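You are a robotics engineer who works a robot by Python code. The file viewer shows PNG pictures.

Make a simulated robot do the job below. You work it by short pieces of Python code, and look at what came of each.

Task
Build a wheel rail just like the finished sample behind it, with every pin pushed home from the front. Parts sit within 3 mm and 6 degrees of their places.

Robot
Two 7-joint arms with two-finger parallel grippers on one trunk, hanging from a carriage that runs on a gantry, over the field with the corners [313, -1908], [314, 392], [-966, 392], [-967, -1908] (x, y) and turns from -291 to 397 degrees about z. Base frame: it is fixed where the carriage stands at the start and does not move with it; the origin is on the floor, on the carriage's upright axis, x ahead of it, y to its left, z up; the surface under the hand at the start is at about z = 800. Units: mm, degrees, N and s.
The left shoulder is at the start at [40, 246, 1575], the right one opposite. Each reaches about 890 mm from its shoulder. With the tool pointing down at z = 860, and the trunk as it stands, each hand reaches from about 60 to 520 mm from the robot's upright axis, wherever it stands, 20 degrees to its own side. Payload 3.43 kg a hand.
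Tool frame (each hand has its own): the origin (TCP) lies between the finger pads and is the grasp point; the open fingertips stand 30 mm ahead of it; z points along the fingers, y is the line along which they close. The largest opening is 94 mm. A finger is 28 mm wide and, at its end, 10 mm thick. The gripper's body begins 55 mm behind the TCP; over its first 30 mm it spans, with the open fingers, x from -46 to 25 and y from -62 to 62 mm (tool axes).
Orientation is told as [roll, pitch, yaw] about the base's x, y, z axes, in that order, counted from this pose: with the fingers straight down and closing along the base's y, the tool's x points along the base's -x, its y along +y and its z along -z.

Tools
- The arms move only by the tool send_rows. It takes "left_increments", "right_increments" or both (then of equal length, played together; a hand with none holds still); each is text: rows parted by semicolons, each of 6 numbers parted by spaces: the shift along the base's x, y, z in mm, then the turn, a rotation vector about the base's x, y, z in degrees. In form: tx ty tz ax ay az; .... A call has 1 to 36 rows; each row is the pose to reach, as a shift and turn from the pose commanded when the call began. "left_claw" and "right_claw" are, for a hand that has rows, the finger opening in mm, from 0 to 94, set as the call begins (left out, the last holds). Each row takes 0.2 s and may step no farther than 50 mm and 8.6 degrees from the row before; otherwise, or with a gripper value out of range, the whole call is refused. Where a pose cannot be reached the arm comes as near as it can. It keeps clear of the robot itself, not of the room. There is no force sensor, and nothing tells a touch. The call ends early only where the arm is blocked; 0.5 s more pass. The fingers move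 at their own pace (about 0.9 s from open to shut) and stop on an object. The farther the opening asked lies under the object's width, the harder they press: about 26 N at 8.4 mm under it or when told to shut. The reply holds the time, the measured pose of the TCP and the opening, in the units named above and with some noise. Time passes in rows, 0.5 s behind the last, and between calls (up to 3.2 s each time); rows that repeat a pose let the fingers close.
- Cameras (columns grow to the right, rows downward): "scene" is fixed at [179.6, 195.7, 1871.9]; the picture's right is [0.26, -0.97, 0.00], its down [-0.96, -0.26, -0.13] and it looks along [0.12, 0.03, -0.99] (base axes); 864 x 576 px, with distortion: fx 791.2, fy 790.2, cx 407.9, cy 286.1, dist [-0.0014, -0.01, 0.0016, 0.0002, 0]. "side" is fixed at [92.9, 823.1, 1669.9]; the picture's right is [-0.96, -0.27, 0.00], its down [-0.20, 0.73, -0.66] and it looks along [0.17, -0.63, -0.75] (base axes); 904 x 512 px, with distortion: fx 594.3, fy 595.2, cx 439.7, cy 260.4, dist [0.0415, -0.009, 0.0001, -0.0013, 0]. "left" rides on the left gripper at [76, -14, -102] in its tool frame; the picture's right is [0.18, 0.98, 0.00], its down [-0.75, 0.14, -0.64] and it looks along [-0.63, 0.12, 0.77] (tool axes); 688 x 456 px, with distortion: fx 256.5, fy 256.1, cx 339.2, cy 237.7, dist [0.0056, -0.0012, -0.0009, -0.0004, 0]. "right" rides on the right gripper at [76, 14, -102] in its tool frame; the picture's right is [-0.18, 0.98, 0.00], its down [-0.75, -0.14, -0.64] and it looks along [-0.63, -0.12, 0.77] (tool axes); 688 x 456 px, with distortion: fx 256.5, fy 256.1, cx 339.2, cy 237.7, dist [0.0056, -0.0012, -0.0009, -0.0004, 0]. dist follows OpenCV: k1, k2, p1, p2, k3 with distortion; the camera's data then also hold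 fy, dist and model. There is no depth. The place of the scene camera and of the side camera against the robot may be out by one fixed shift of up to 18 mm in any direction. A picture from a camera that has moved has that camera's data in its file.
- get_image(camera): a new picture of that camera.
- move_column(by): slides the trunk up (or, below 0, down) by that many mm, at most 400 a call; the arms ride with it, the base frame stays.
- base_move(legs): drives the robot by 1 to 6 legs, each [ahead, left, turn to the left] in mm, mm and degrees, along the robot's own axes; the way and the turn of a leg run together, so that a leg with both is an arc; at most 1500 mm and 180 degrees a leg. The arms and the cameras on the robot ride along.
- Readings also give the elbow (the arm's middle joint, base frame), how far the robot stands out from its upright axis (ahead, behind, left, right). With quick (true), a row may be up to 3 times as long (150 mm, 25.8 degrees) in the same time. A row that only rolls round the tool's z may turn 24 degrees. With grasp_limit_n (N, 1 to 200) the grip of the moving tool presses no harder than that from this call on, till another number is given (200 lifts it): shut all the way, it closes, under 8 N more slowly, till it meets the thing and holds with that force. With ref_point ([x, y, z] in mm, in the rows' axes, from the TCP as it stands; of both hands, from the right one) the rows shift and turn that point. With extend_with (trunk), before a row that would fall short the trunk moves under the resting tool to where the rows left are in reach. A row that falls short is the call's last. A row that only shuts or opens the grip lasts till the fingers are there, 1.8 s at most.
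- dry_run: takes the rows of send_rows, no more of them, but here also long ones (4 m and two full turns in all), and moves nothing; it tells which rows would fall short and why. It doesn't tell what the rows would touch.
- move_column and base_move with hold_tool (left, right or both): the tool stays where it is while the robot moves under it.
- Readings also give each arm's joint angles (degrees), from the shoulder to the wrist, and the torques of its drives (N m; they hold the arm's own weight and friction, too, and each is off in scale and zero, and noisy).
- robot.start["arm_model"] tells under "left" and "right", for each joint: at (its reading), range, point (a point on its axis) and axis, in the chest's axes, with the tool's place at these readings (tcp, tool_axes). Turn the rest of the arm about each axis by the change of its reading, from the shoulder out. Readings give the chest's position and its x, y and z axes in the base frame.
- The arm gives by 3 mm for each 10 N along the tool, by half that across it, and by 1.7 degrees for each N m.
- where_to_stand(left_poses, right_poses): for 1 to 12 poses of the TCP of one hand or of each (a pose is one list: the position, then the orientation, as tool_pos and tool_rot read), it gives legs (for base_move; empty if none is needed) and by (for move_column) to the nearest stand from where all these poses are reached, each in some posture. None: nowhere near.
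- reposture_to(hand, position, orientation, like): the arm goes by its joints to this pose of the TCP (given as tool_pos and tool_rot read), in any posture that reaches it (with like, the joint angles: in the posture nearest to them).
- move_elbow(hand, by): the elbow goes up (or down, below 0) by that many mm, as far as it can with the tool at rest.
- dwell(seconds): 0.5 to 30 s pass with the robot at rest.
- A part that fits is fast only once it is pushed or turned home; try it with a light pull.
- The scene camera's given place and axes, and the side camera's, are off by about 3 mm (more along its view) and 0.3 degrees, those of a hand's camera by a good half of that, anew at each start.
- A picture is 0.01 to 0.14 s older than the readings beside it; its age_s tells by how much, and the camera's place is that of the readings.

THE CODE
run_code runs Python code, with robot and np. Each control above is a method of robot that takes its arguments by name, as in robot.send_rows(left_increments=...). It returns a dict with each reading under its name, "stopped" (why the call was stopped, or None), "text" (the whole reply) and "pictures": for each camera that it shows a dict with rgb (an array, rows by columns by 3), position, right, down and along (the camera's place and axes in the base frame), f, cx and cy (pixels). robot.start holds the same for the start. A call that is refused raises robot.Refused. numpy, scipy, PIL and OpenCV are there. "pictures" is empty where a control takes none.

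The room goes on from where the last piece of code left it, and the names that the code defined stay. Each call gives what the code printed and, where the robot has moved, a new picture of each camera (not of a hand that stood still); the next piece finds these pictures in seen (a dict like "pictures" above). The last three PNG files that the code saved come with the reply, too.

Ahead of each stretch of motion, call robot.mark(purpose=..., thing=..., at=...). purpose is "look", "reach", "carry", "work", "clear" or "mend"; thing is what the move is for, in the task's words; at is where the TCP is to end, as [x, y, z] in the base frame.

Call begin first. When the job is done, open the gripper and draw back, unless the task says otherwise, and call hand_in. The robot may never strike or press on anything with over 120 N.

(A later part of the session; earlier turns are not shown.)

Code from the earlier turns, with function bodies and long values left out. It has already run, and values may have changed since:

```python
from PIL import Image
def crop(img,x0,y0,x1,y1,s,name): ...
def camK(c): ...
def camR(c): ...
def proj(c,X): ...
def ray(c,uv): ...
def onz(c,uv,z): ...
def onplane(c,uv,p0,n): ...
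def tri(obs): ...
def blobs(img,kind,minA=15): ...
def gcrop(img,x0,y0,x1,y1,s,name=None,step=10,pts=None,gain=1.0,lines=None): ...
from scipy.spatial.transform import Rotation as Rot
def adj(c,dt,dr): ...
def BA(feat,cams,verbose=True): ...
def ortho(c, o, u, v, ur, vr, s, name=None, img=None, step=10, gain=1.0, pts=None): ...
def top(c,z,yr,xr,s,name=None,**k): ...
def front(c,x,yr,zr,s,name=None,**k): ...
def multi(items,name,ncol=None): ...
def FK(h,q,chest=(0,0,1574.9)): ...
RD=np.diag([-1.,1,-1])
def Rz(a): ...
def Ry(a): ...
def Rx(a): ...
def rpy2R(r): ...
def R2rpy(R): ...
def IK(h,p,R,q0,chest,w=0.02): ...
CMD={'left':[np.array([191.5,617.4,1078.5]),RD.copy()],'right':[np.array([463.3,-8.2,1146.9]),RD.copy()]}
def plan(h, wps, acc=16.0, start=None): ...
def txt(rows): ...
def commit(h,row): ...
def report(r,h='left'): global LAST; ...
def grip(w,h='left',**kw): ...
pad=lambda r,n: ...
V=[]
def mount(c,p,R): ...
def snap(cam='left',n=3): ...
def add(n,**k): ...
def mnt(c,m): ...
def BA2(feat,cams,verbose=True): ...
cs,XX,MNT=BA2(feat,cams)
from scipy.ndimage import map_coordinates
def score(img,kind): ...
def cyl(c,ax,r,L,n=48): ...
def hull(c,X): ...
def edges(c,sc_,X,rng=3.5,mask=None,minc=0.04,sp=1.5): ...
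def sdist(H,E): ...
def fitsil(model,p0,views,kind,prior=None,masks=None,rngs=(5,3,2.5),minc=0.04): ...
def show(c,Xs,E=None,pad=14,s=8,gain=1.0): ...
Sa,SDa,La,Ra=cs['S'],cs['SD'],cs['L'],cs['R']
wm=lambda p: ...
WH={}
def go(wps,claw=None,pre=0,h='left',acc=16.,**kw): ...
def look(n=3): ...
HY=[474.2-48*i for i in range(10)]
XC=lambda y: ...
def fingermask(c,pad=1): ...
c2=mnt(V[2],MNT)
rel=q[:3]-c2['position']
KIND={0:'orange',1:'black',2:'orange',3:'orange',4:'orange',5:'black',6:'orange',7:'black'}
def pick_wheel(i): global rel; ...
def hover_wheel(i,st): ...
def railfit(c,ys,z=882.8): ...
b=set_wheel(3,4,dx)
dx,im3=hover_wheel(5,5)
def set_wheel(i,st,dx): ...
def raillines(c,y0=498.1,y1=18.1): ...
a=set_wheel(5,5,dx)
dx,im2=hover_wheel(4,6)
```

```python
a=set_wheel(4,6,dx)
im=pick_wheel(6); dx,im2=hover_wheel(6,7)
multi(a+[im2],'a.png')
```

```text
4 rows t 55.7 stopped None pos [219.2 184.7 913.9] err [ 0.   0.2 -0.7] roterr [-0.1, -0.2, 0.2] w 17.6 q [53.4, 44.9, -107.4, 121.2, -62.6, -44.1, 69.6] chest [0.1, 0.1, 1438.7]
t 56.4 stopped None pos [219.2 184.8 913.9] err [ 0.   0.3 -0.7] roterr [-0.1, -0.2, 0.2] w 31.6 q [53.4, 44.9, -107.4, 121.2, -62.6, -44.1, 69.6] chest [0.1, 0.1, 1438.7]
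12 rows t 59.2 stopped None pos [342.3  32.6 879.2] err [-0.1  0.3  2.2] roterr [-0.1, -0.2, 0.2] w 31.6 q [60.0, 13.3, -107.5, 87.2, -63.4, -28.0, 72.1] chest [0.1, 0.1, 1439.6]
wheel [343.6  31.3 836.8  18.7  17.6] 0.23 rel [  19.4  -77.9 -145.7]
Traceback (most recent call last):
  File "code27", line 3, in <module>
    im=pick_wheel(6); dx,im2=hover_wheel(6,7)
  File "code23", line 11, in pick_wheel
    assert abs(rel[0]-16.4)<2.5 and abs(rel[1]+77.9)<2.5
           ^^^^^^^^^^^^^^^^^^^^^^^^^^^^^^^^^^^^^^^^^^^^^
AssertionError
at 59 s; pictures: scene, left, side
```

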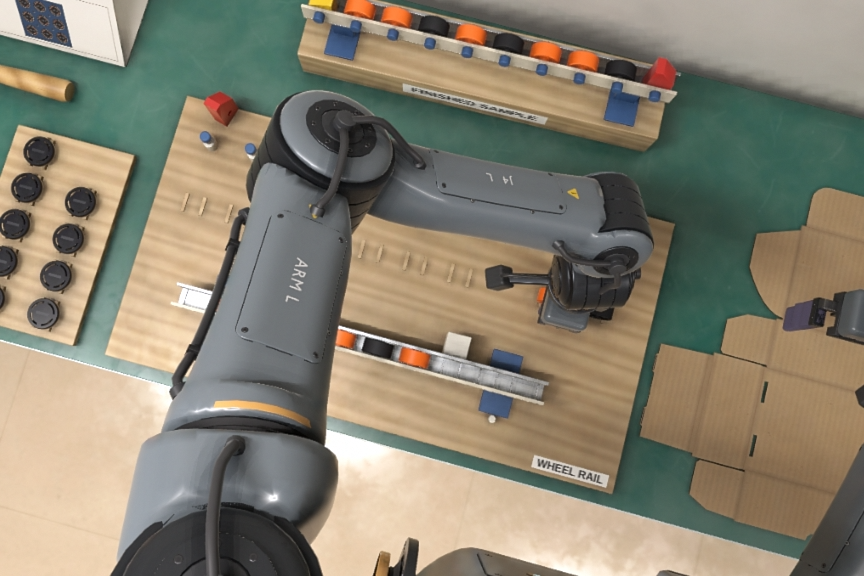

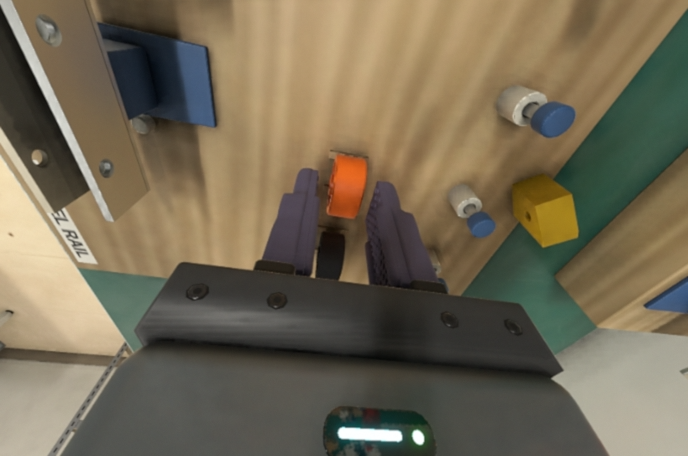

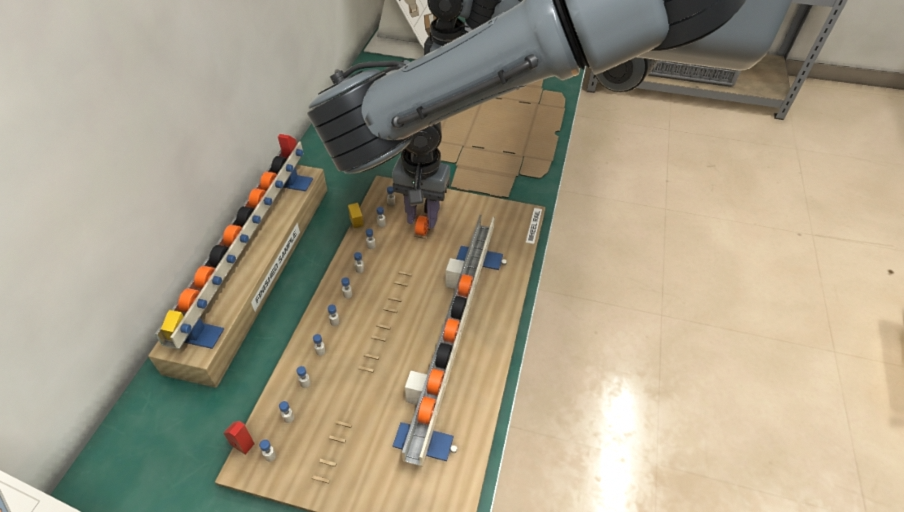

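```python
for k,c in enumerate(V):
    if 'cmd' in c:
        p,R=c['cmd']; 
        M=np.array([[0.183,0.9831,0],[-0.7531,0.1402,-0.6428],[-0.6319,0.1176,0.7661]])
        Rn=R@M.T; Rc=camR(c).T
        print(k,p,np.array(c['position'])-(p+R@[76,-14,-102]),np.round(np.degrees(Rot.from_matrix(Rc@Rn.T).as_rotvec()),2).tolist())
WC=camR(c2)@np.array([16.45,-77.9,-143.3]); print(WC)
c=mnt(V[-1],MNT); print(camR(c).T@WC, rel)
```

```text
4 [218.7 426.2 946. ] [ 2.   1.6 -0.5] [0.02, 0.0, -0.05]
5 [217.8 425.4 916.5] [ 0.8  0.8 -0.7] [0.02, 0.06, -0.08]
6 [217.8 425.4 916.5] [ 0.9  0.7 -0.9] [0.02, 0.04, -0.08]
7 [343.5 466.1 877. ] [0.1 1.4 0.4] [0.02, 0.05, -0.05]
8 [217.7 329.5 946. ] [-0.6  1.   1.9] [0.09, 0.01, 0.06]
9 [218.4 329.2 914.6] [0.1 0.7 1.3] [0.04, 0.13, 0.03]
10 [218.4 329.2 914.6] [-0.1  2.4  1. ] [0.07, 0.07, -0.06]
11 [343.4 342.3 877. ] [-2.5  1.7  0.9] [0.01, 0.05, -0.08]
12 [217.8 378.  946. ] [1.3 1.1 0.6] [0.06, 0.18, 0.02]
13 [217.  377.6 914.2] [-0.   1.3  2.2] [0.1, 0.05, -0.05]
14 [217.  377.6 914.2] [-1.2  1.   1.3] [0.04, -0.06, -0.09]
15 [343.2 280.3 877. ] [0.  2.7 0.7] [0.11, 0.01, -0.07]
16 [217.6 282.6 946. ] [0.1 0.5 1.6] [0.05, 0.12, -0.09]
17 [218.5 282.5 913.5] [0.6 0.9 2.4] [0.02, -0.0, -0.03]
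18 [218.5 282.5 913.5] [0.4 1.6 1.2] [0.06, 0.06, -0.09]
19 [342.6 156.2 877. ] [0.3 1.7 0.8] [0.04, 0.07, -0.09]
20 [217.6 232.5 946. ] [-2.9  0.4  2.7] [-0.01, 0.07, -0.16]
21 [218.8 233.5 914.7] [0.5 1.  4.5] [-0.18, 0.33, -0.2]
22 [218.8 233.5 914.7] [-0.1  0.8  0.7] [0.01, -0.12, 0.17]
23 [343.  218.2 877. ] [0.4 1.6 0. ] [0.04, -0.12, 0.35]
24 [217.5 184.8 946. ] [-1.5  0.6  2.5] [-0.03, -0.13, 0.33]
25 [219.2 184.5 914.6] [-0.3  1.5  1.3] [0.09, -0.25, 0.36]
26 [219.2 184.5 914.6] [-0.3  1.6  1.2] [0.08, -0.25, 0.33]
27 [342.4  32.3 877. ] [-1.5 -0.1  2.7] [0.03, -0.27, 0.37]
[  2.2 -31.3 160.9]
[  17.8  -77.6 -143.3] [  19.4  -77.9 -145.7]
at 59 s; pictures: none, as the robot has not moved
```

```python
def pick_wheel(i,move=True):
    global rel,WCi,ZP
    w=WH[i]; p=CMD['left'][0]; tgt=np.array([w[0]-0.3,w[1]+0.1,876.5])
    if move:
        robot.mark(purpose='reach',thing=KIND[i]+' wheel',at=tgt.tolist())
        go([((p[0],p[1],948),None,16,30),((tgt[0],tgt[1],935),None,40,45),((tgt[0],tgt[1],893),None,5,30),(tgt,None,0,14)])
    c=look(); z0=LAST['left_tool_pos'][2]
    q,E,e=fitsil(wm,[w[0],w[1],836.8,18.7,17.9],[c],KIND[i],prior=[5,5,.3,.1,.1]); rel=q[:3]-c['position']
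    off=rel-camR(c).T@WC
    print('wheel',q,round(e,2),'off',off); im=show(c,[wm(q)],s=5)
    assert abs(off[0])<3 and abs(off[1])<3
    rel=np.array([16.4,-77.9+off[1],-143.3])
    r=grip(0); assert 16.5<r['left_width']<19.5
    ZP=(z0+r['left_tool_pos'][2])/2
    return im
def hover_wheel(i,st):
    p=CMD['left'][0]; x=XC(HY[st])-0.2; y=HY[st]-0.3-(rel[1]+77.9)
    robot.mark(purpose='carry',thing=KIND[i]+' wheel',at=[x,y,916])
    go([((p[0],p[1],962),None,45,40),((x,y,962),None,15,45),((x,y,946),None,0,15)])
    c=look(); rf=railfit(c,np.arange(HY[st]+16,HY[st]+50,1.)); wpos=c['position']+camR(c).T@WC
    ch=XC(y)+(rf[0][0]+14.6+rf[1][0]+10.6)/2; dx=ch-wpos[0]
    print('rail',[(float(a),b) for a,b in rf],'dx',round(dx,2),'wheel y by cam',wpos[1]+rel[1]+77.9,'by reading',LAST['left_tool_pos'][1]+rel[1]+77.9,'hole',HY[st])
    return dx,gcrop(c['rgb'],290,80,410,240,5,lines=raillines(c))
def set_wheel(i,st,dx):
    p=CMD['left'][0]; er=np.array(LAST['left_tool_pos'])-p
    dy=HY[st]-0.2-(LAST['left_tool_pos'][1]+rel[1]+77.9)
    t=np.array([p[0]+0.8*dx,p[1]+0.7*dy,915.1-0.4*er[2]+0.7*(ZP-877)])
    go([((t[0],t[1],943),None,3,8),(t,None,0,9)])
    c0=look()
    assert abs(LAST['left_tool_pos'][2]-t[2])<3.5
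    robot.mark(purpose='clear',thing=KIND[i]+' wheel',at=t.tolist())
    grip(32); c=look()
    return [gcrop(k['rgb'],300,135,390,245,6) for k in(c0,c)]
C27=mnt(V[27],MNT)
im=pick_wheel(6,False); dx,im2=hover_wheel(6,7)
multi(a+[im2],'a.png')
```

```text
wheel [343.6  31.3 836.8  18.7  17.6] 0.22 off [ 1.6 -0.3 -2.4]
t 60.2 stopped None pos [342.3  32.5 879. ] err [-0.1  0.2  2. ] roterr [-0.1, -0.2, 0.2] w 17.6 q [60.0, 13.3, -107.5, 87.2, -63.4, -28.0, 72.1] chest [0.1, 0.1, 1439.6]
10 rows t 62.6 stopped None pos [218.4 137.9 946.6] err [-0.2 -0.3  0.6] roterr [0.0, -0.2, 0.2] w 17.6 q [66.2, 31.0, -117.9, 124.1, -66.2, -39.2, 90.0] chest [0.2, -0.6, 1440.8]
rail [(-15.3, 70), (-11.1, -136)] dx 0.77 wheel y by cam 137.4450332118323 by reading 137.55859620087472 hole 138.2
at 63 s; pictures: scene, left, side, a.png
```

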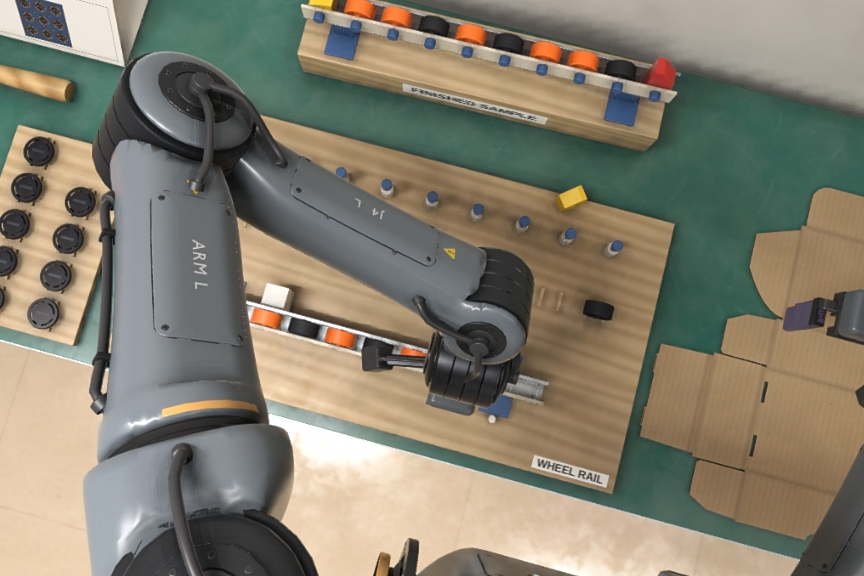

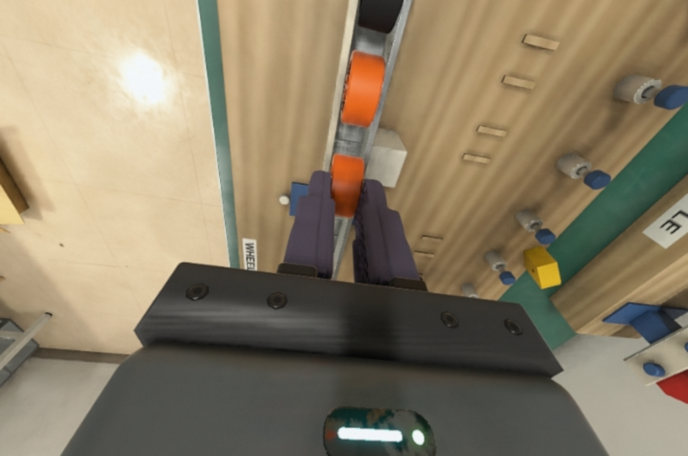

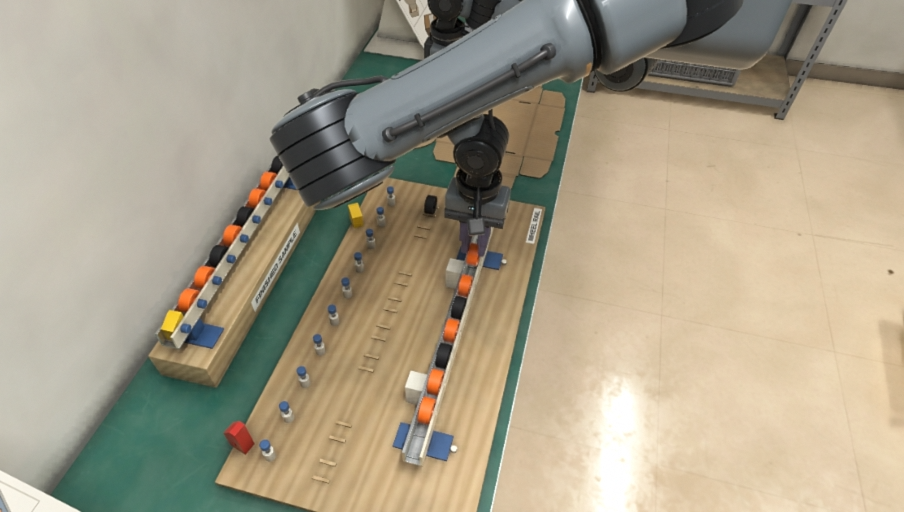

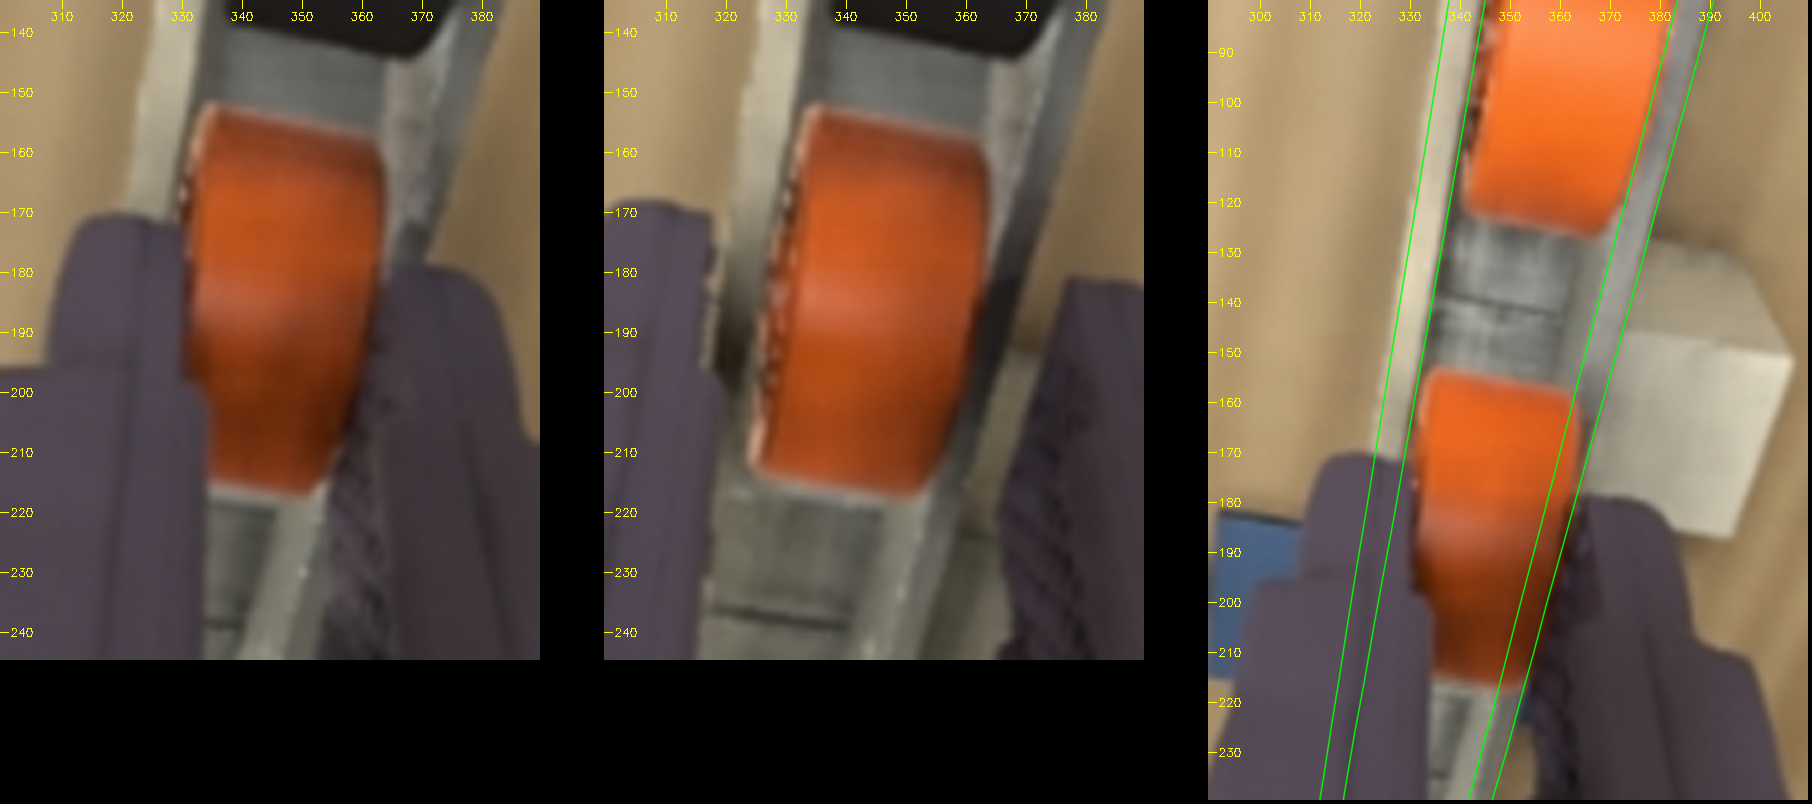

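```python
a=set_wheel(6,7,dx)
im=pick_wheel(7); C_last=mnt(V[-1],MNT); dx,im2=hover_wheel(7,8)
multi(a+[im2],'a.png')
```

```text
4 rows t 63.7 stopped None pos [219.  137.3 916.3] err [-0.2 -1.2 -0. ] roterr [-0.1, -0.1, 0.2] w 17.6 q [63.1, 31.1, -118.8, 119.2, -61.3, -40.4, 83.7] chest [0.2, -0.5, 1440.8]
t 64.5 stopped None pos [219.1 138.5 914.9] err [-0.1 -0.  -1.4] roterr [-0.1, -0.0, 0.2] w 31.6 q [63.0, 31.1, -118.8, 119.0, -61.1, -40.4, 83.4] chest [0.3, -0.6, 1440.7]
12 rows t 67.2 stopped None pos [343.9 -30.5 876.5] err [ 1.4 -0.8  0. ] roterr [0.0, 0.0, 0.2] w 31.6 q [61.9, 1.8, -111.0, 78.3, -62.9, -23.3, 76.3] chest [0.5, 0.5, 1439.0]
wheel [343.1 -28.7 836.8  18.8  17.6] 0.19 off [ 0.2  0.  -0.1]
t 68.4 stopped None pos [343.9 -30.6 876.6] err [ 1.4 -0.9  0.1] roterr [0.0, -0.1, 0.2] w 17.7 q [61.9, 1.8, -111.0, 78.4, -62.9, -23.3, 76.3] chest [0.6, 0.5, 1439.0]
10 rows t 70.9 stopped None pos [220.6  91.3 947.5] err [2.1 1.4 1.5] roterr [0.0, -0.1, 0.2] w 17.7 q [67.6, 20.9, -117.7, 120.4, -68.7, -35.9, 98.1] chest [1.0, -1.7, 1440.2]
rail [(-15.1, 76), (-11.0, -132)] dx -1.88 wheel y by cam 91.14209887720287 by reading 91.34191838747847 hole 90.19999999999999
at 71 s; pictures: scene, left, side, a.png
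```

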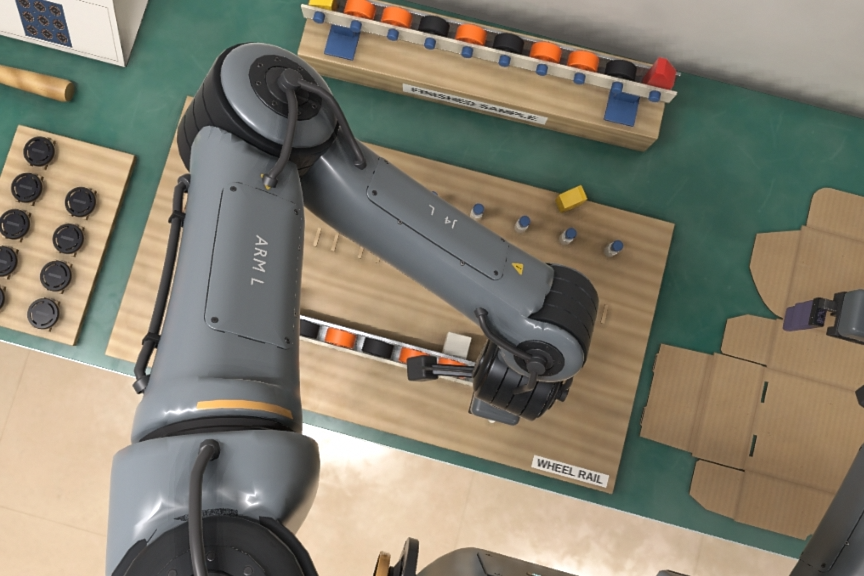

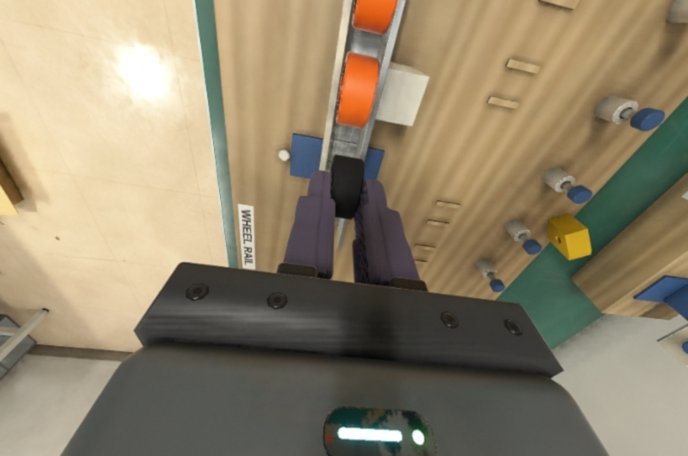

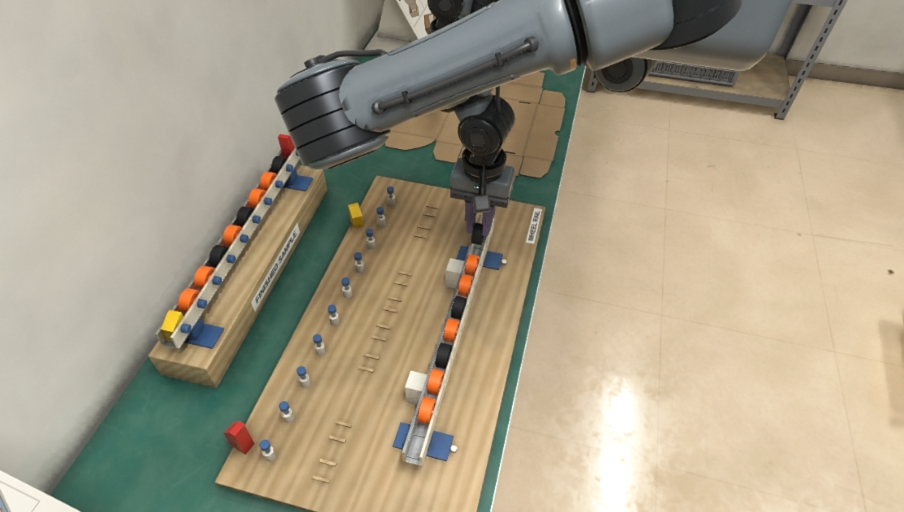

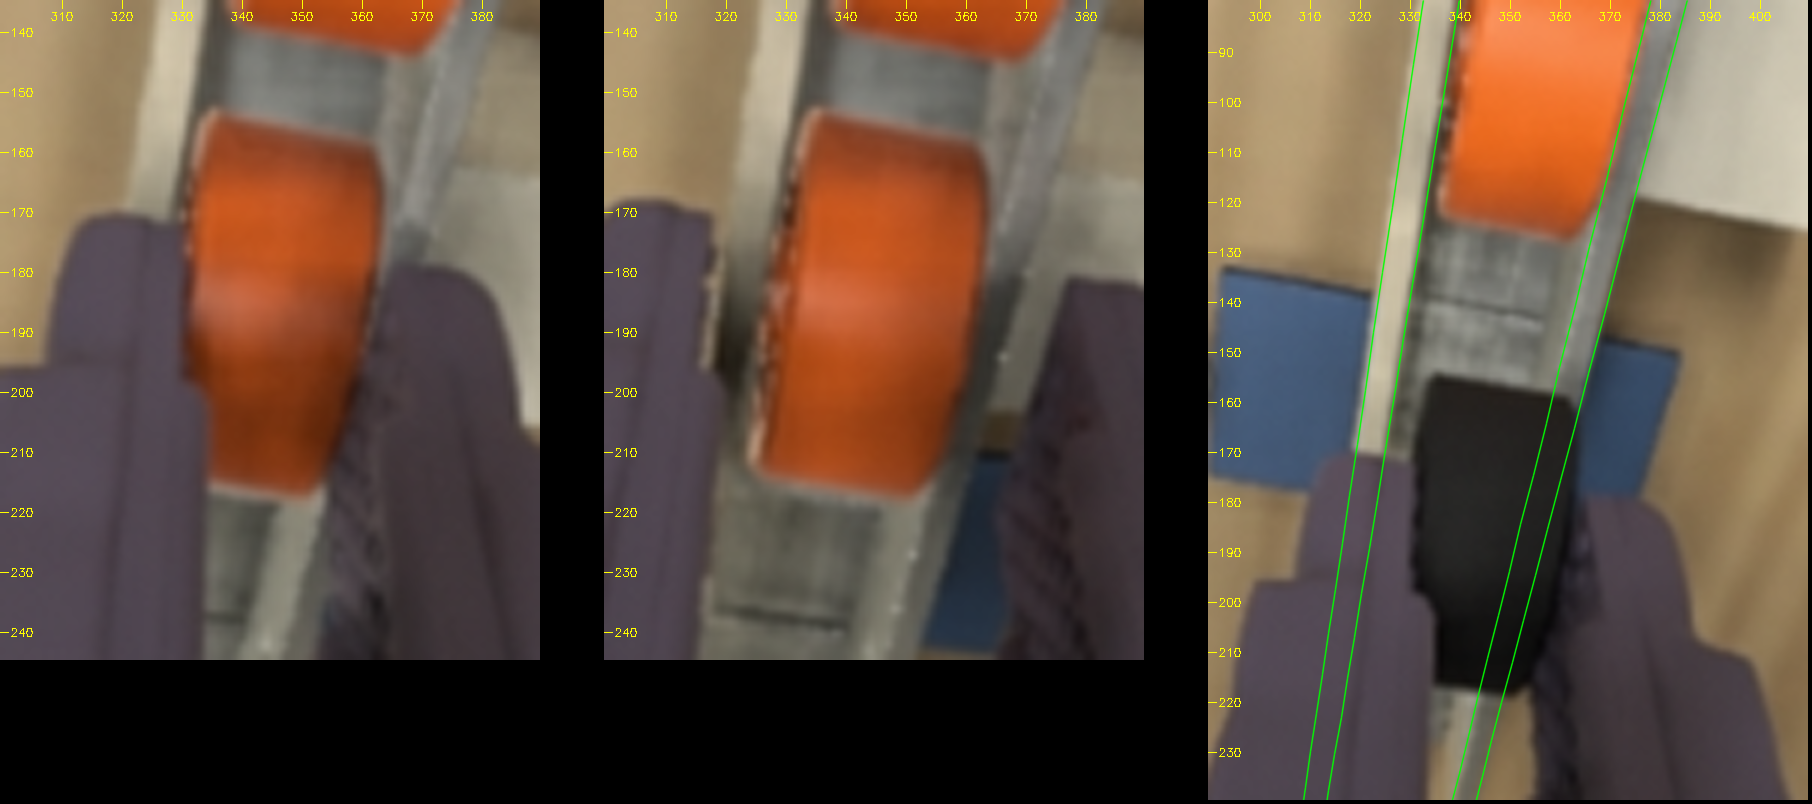

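```python
C_h8=mnt(V[-1],MNT)
a=set_wheel(7,8,dx); C_s8=mnt(V[-1],MNT)
multi([gcrop(C27['rgb'],500,165,590,255,9,gain=1.4),gcrop(C_last['rgb'],520,80,650,200,7,gain=1.4)],'a.png')
Image.fromarray(C_last['rgb']).save('b.png')
multi(a,'c.png')
```

```text
5 rows t 72.3 stopped None pos [217.3  87.9 915.4] err [ 0.3 -1.   1.2] roterr [0.0, -0.1, 0.2] w 17.7 q [64.0, 20.5, -119.3, 115.3, -64.1, -38.1, 92.5] chest [1.0, -1.6, 1440.1]
t 72.8 stopped None pos [217.2  87.8 915.3] err [ 0.2 -1.1  1.1] roterr [0.0, -0.1, 0.2] w 32.6 q [64.0, 20.5, -119.3, 115.3, -64.1, -38.1, 92.5] chest [1.0, -1.7, 1440.2]
at 73 s; pictures: scene, left, side, a.png, b.png, c.png
```

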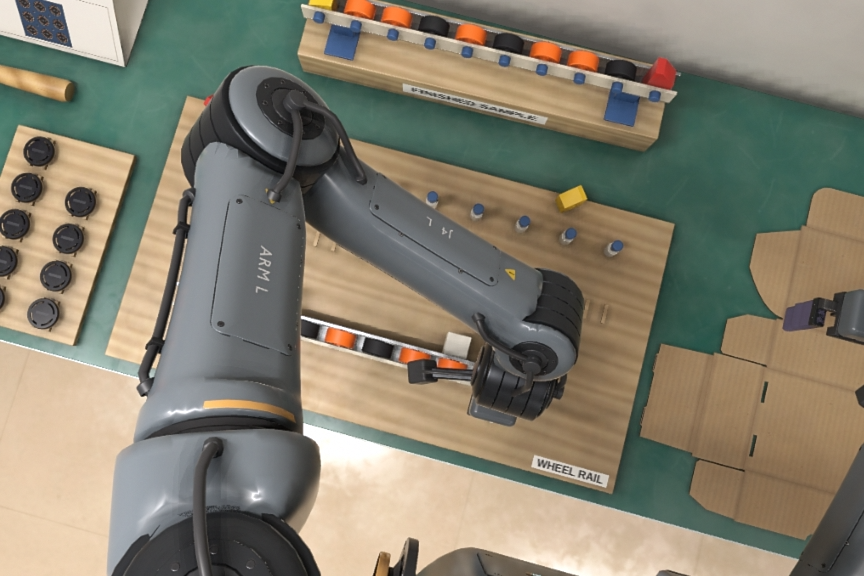

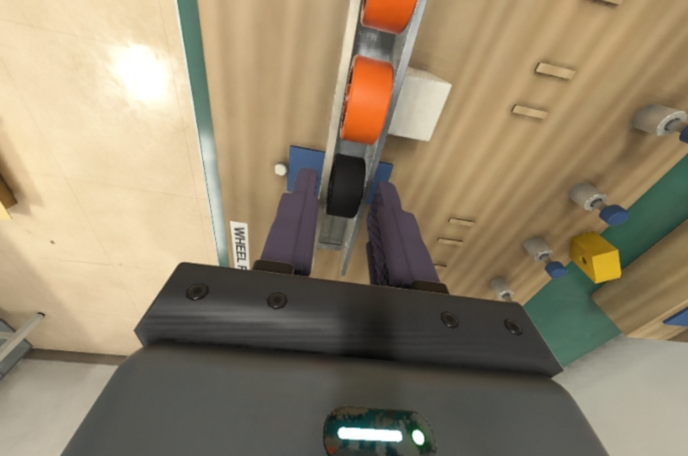

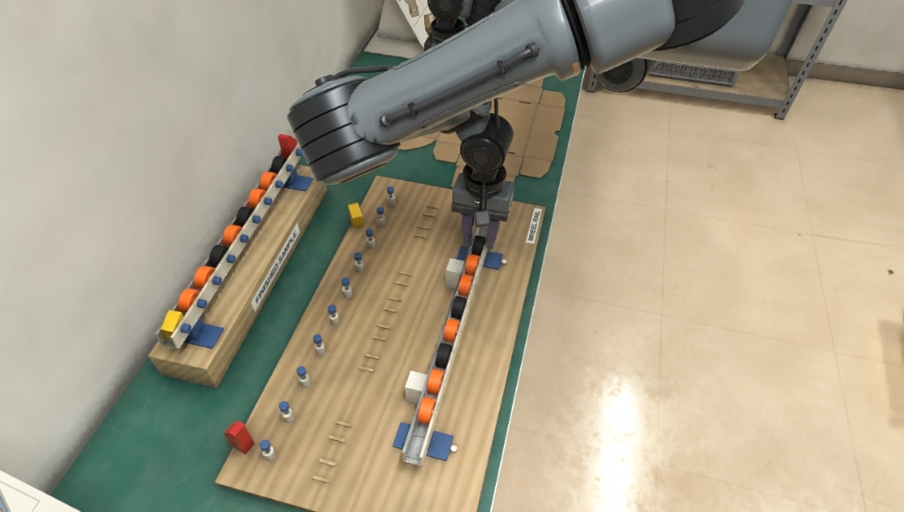

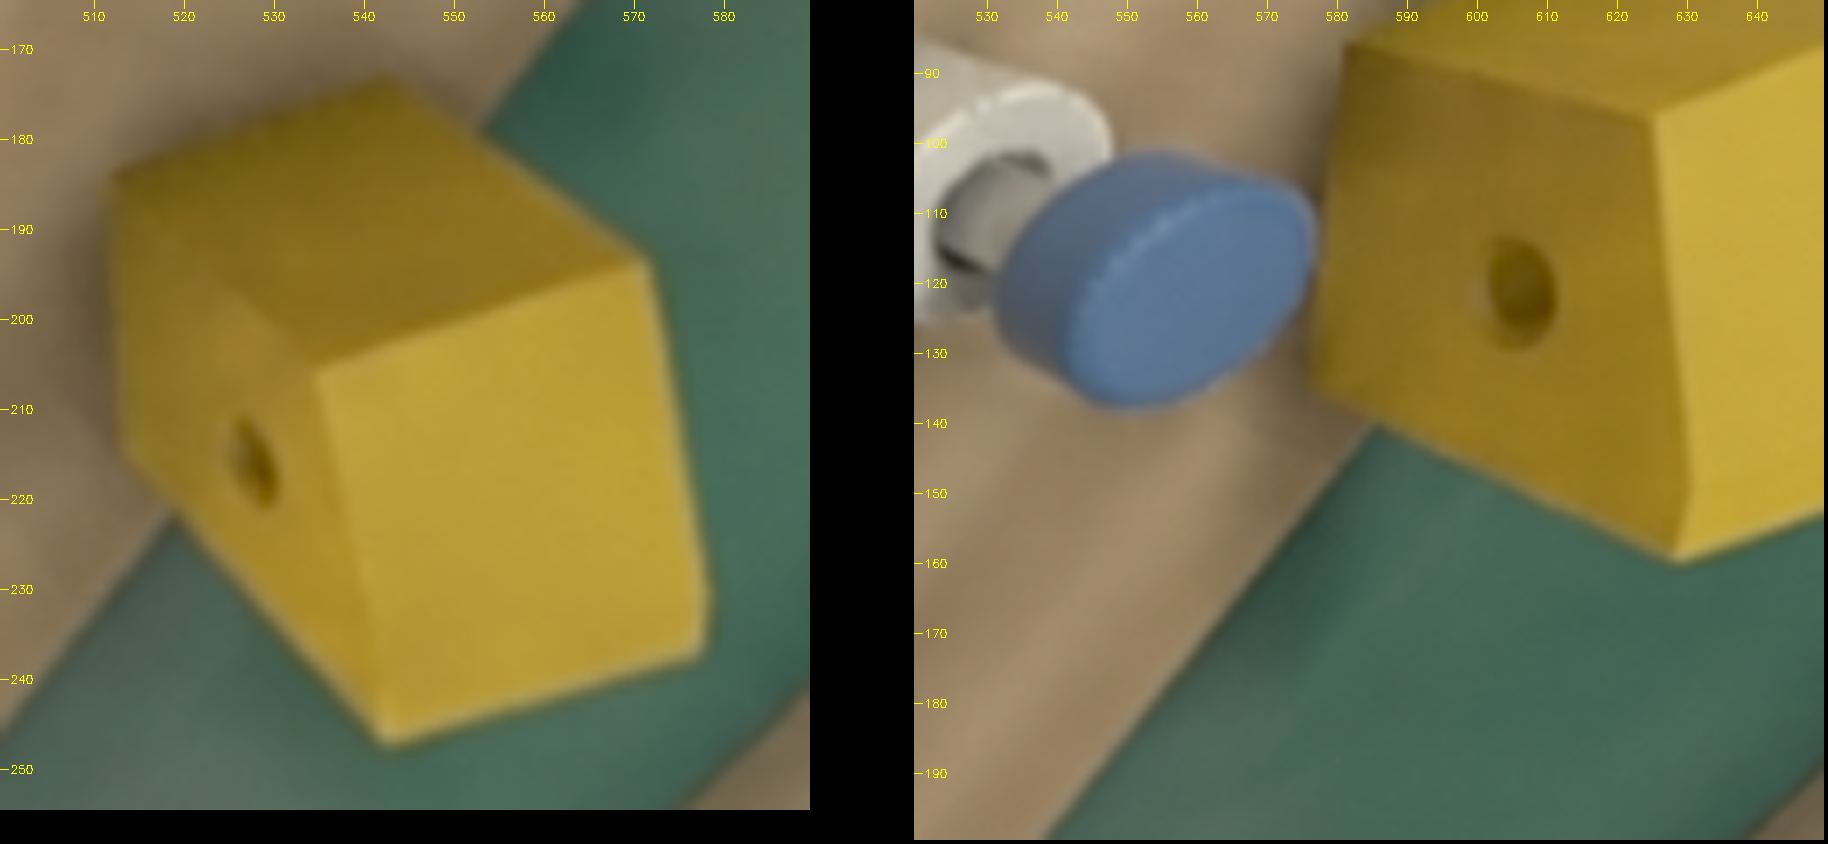

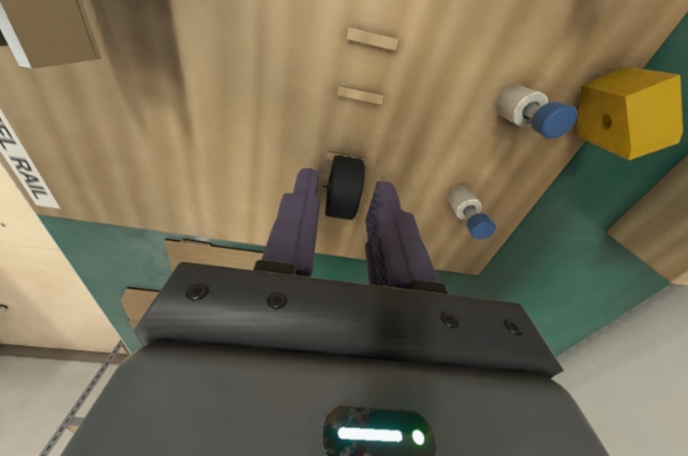

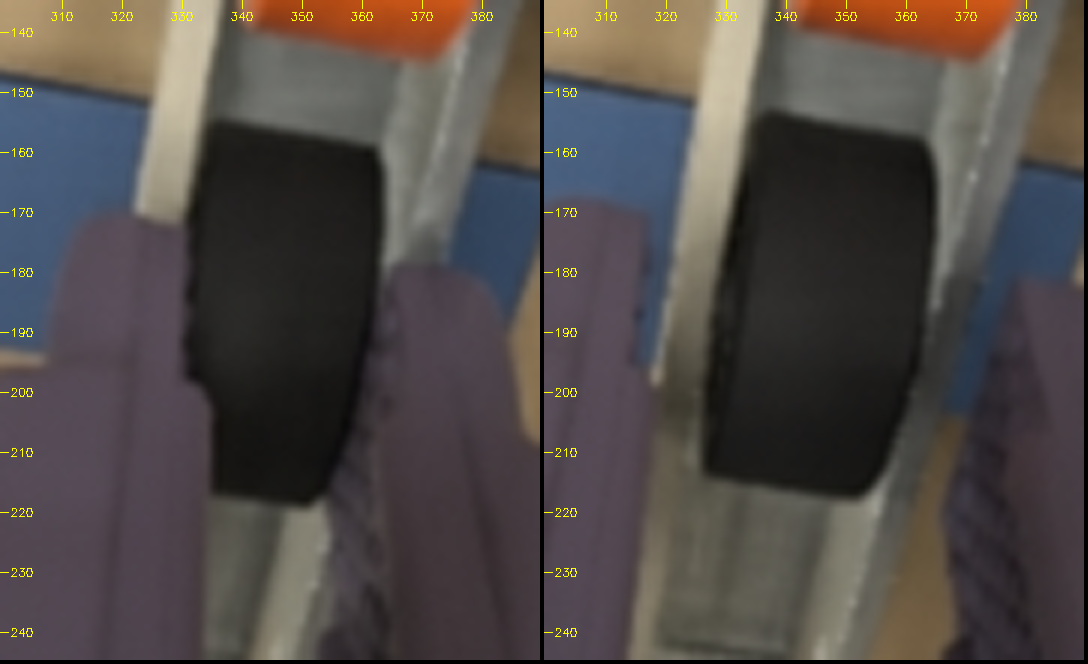

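```python
def prism(prof,W,pos,hd):
    # profile (u along the heading, z), thickness W
    P=np.array([(u,w,z) for u,z in prof for w in(-W/2,W/2)]); return P@Rz(hd).T+pos
ym=lambda p:prism([(-p[4]/2,0),(p[4]/2,0),(p[4]/2,p[7]),(p[4]/2-p[8],p[7]),(-p[4]/2,p[6])],p[5],p[:3],p[3])
vs=[Sa,SDa,Ra,C27,C_last,C_h8,C_s8]
pY,E,e=fitsil(ym,[478.5,39,817.5,-54,30,20,28,38,4],vs,'yellow',prior=[5,5,1,5,2,2,3,3,1],rngs=(6,4,3));print('yellow',np.round(pY,2).tolist(),e)
ims=[show(c,[ym(pY)],s=5,pad=8) for c in(Sa,C27,C_last)]
rm=lambda p:prism([(-p[4]/2,0),(p[4]/2,0),(p[4]/2,p[6]),(-p[4]/2+p[8],p[7]),(-p[4]/2,p[7])],p[5],p[:3],p[3])
vs=[Sa,SDa,cs['V0'],cs['V1'],mnt(V[2],MNT)]
pR,E,e=fitsil(rm,[478,521.5,817.5,-16,30,20,42,63,9],vs,'red',prior=[5,5,1,5,2,2,6,3,1],rngs=(6,4,3));print('red',np.round(pR,2).tolist(),e)
ims+=[show(c,[rm(pR)],s=5,pad=8) for c in(Sa,cs['V1'],vs[-1])]
multi(ims,'a.png',3)
print('yellow hole',tri([(C27,(527.5,216)),(C_last,(605.8,121.5))]))
hm=lambda p:cyl(np.array([p[0],p[1],p[2]-p[4]/2]),(0,0,1),p[3],p[4])
vs=[Sa,SDa,cs['V0'],cs['V1'],mnt(V[2],MNT)]
pP,E,e=fitsil(hm,[429.4,528,860,6.5,8],vs,'blue',rngs=(4,3,2.5));print('pin0',np.round(pP,2).tolist(),e)
ims=[show(c,[hm(pP)],s=10,pad=16) for c in vs[3:]]
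vs=[Sa,SDa,Ra,C27,C_last,C_h8,C_s8]
pP8,E,e=fitsil(hm,[428.5,31.3,860,6.5,8],vs,'blue',rngs=(5,3,2.5));print('pin8',np.round(pP8,2).tolist(),e)
ims+=[show(C_last,[hm(pP8)],s=7,pad=40)]
multi(ims,'b.png')
```

```text
yellow [478.25, 39.86, 818.97, -53.16, 29.73, 19.47, 29.16, 37.36, 7.56] 0.2502309518180752
red [477.57, 522.07, 817.65, -14.75, 29.69, 19.48, 39.92, 63.85, 9.57] 0.14489332973198277
yellow hole (array([465.8,  36. , 843.1]), array([0.5, 0.5]))
pin0 [429.44, 528.04, 859.31, 6.68, 8.48] 0.12828579062591183
pin8 [428.29, 31.87, 860.72, 6.65, 8.47] 0.28415621490714166
at 73 s; pictures: a.png
```

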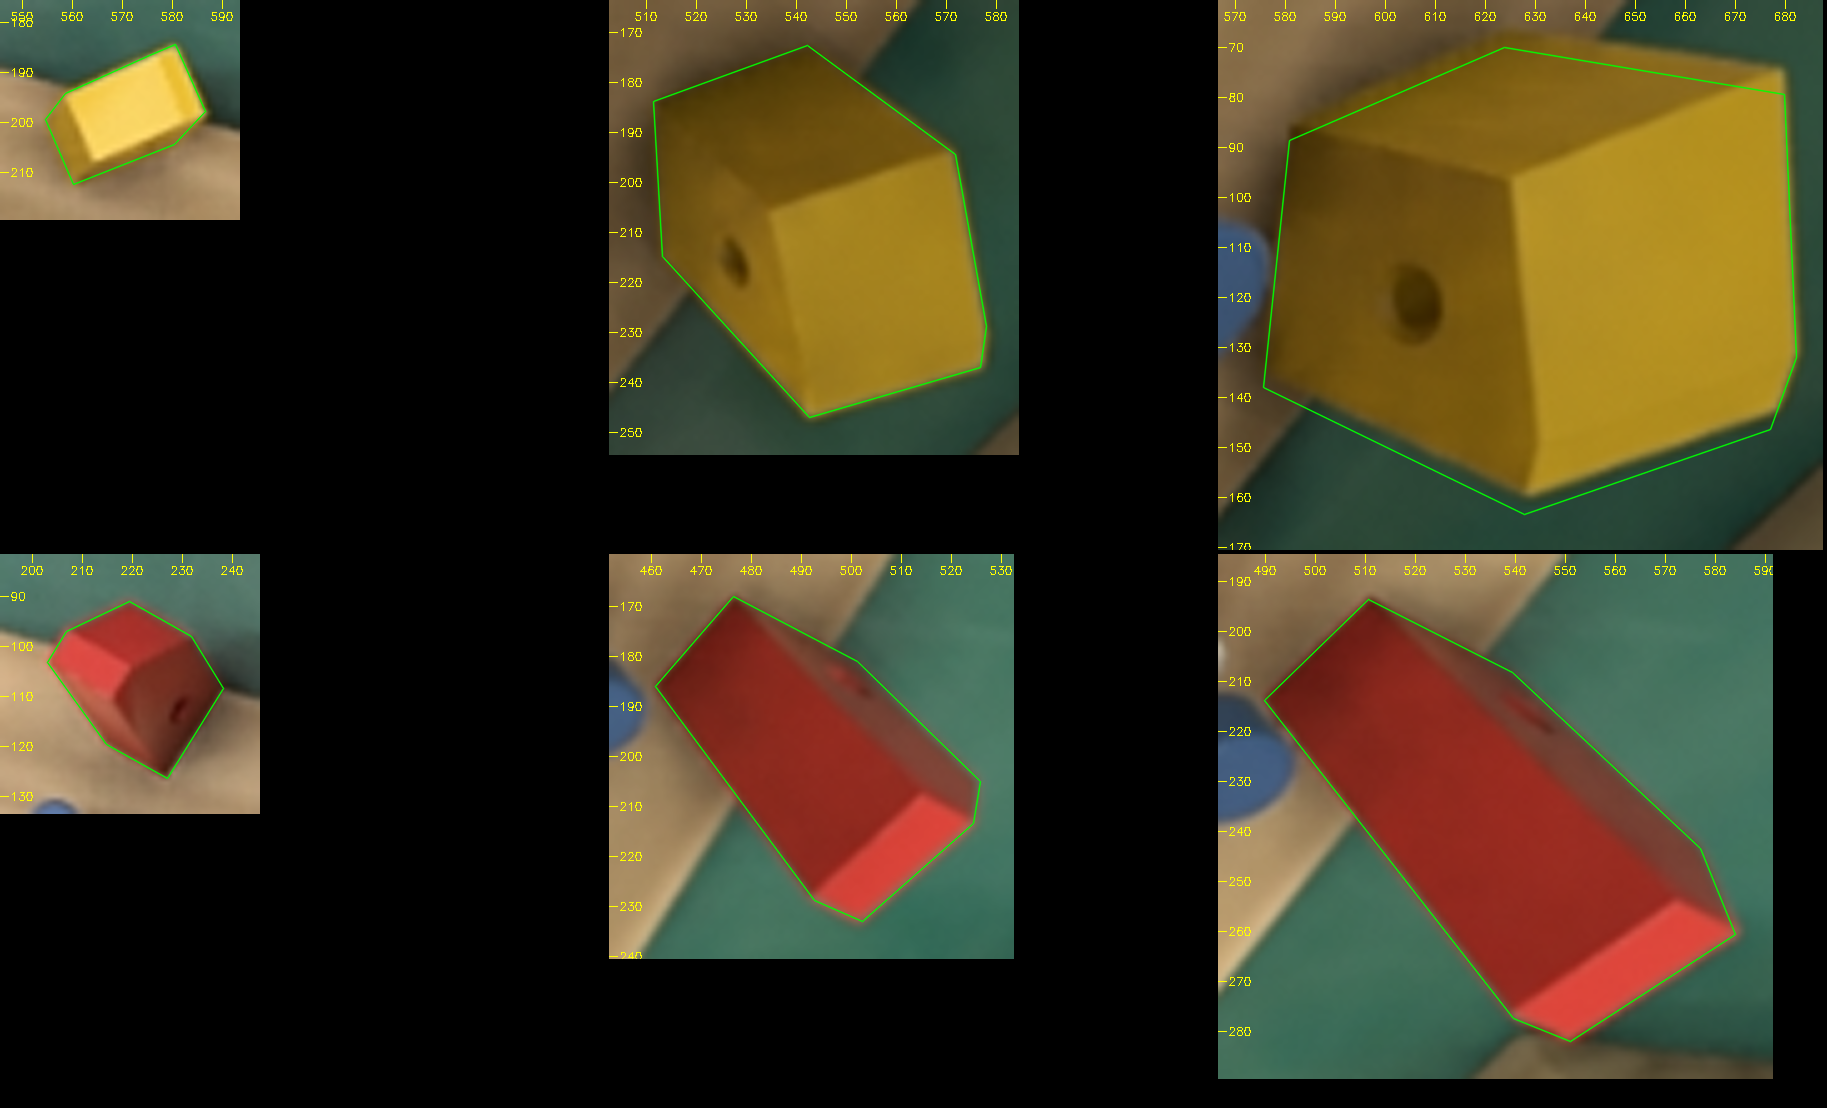

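```python
p=CMD['left'][0]; tgt=np.array([478.2,39.3,877.3]); RY=Rz(-53.4)@RD
robot.mark(purpose='reach',thing='yellow end block',at=tgt.tolist())
go([((p[0],p[1],948),None,16,30),((tgt[0],tgt[1],935),RY,40,45),((tgt[0],tgt[1],893),None,5,30),(tgt,None,0,14)])
c=look()
q,E,e=fitsil(ym,pY,[c],'yellow',prior=[5,5,.5,5,.15,.15,.3,.3,.5],rngs=(6,4,3));print(np.round(q,2).tolist(),e)
def toolpose(c):
    # tool frame (origin at the TCP) as the camera sees it, from the fixed camera-to-tool relation
    Rc=camR(c).T; R=Rc@RCT; return c['position']+Rc@TCT,R
M=np.array([[0.183,0.9831,0],[-0.7531,0.1402,-0.6428],[-0.6319,0.1176,0.7661]])
U,_,Vt=np.linalg.svd(M); RCT=U@Vt
TCT=WC-RCT@np.array([0,0,40.])
print('camera in tool',-RCT.T@TCT)
tp,tR=toolpose(c); print('tool',tp,R2rpy(tR),'block in tool',tR.T@(q[:3]-tp))
multi([show(c,[ym(q)],s=8,pad=30)],'a.png')
```

```text
14 rows t 76.1 stopped None pos [477.   39.9 877.4] err [-1.2  0.6  0.1] roterr [0.06, -0.08, -0.0] w 32.6 q [65.1, 5.0, -108.0, 58.5, -60.2, -11.2, 91.2] chest [0.2, -0.4, 1440.7]
[473.59, 39.1, 818.97, -52.91, 29.73, 19.47, 29.16, 37.36, 7.56] 0.1543741410364926
camera in tool [  77.7  -16.7 -103.4]
tool [478.5  40.1 876.9] [  0.1   0.2 -53.4] block in tool [ 1.9 -4.6 57.9]
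at 76 s; pictures: scene, left, side, a.png
```

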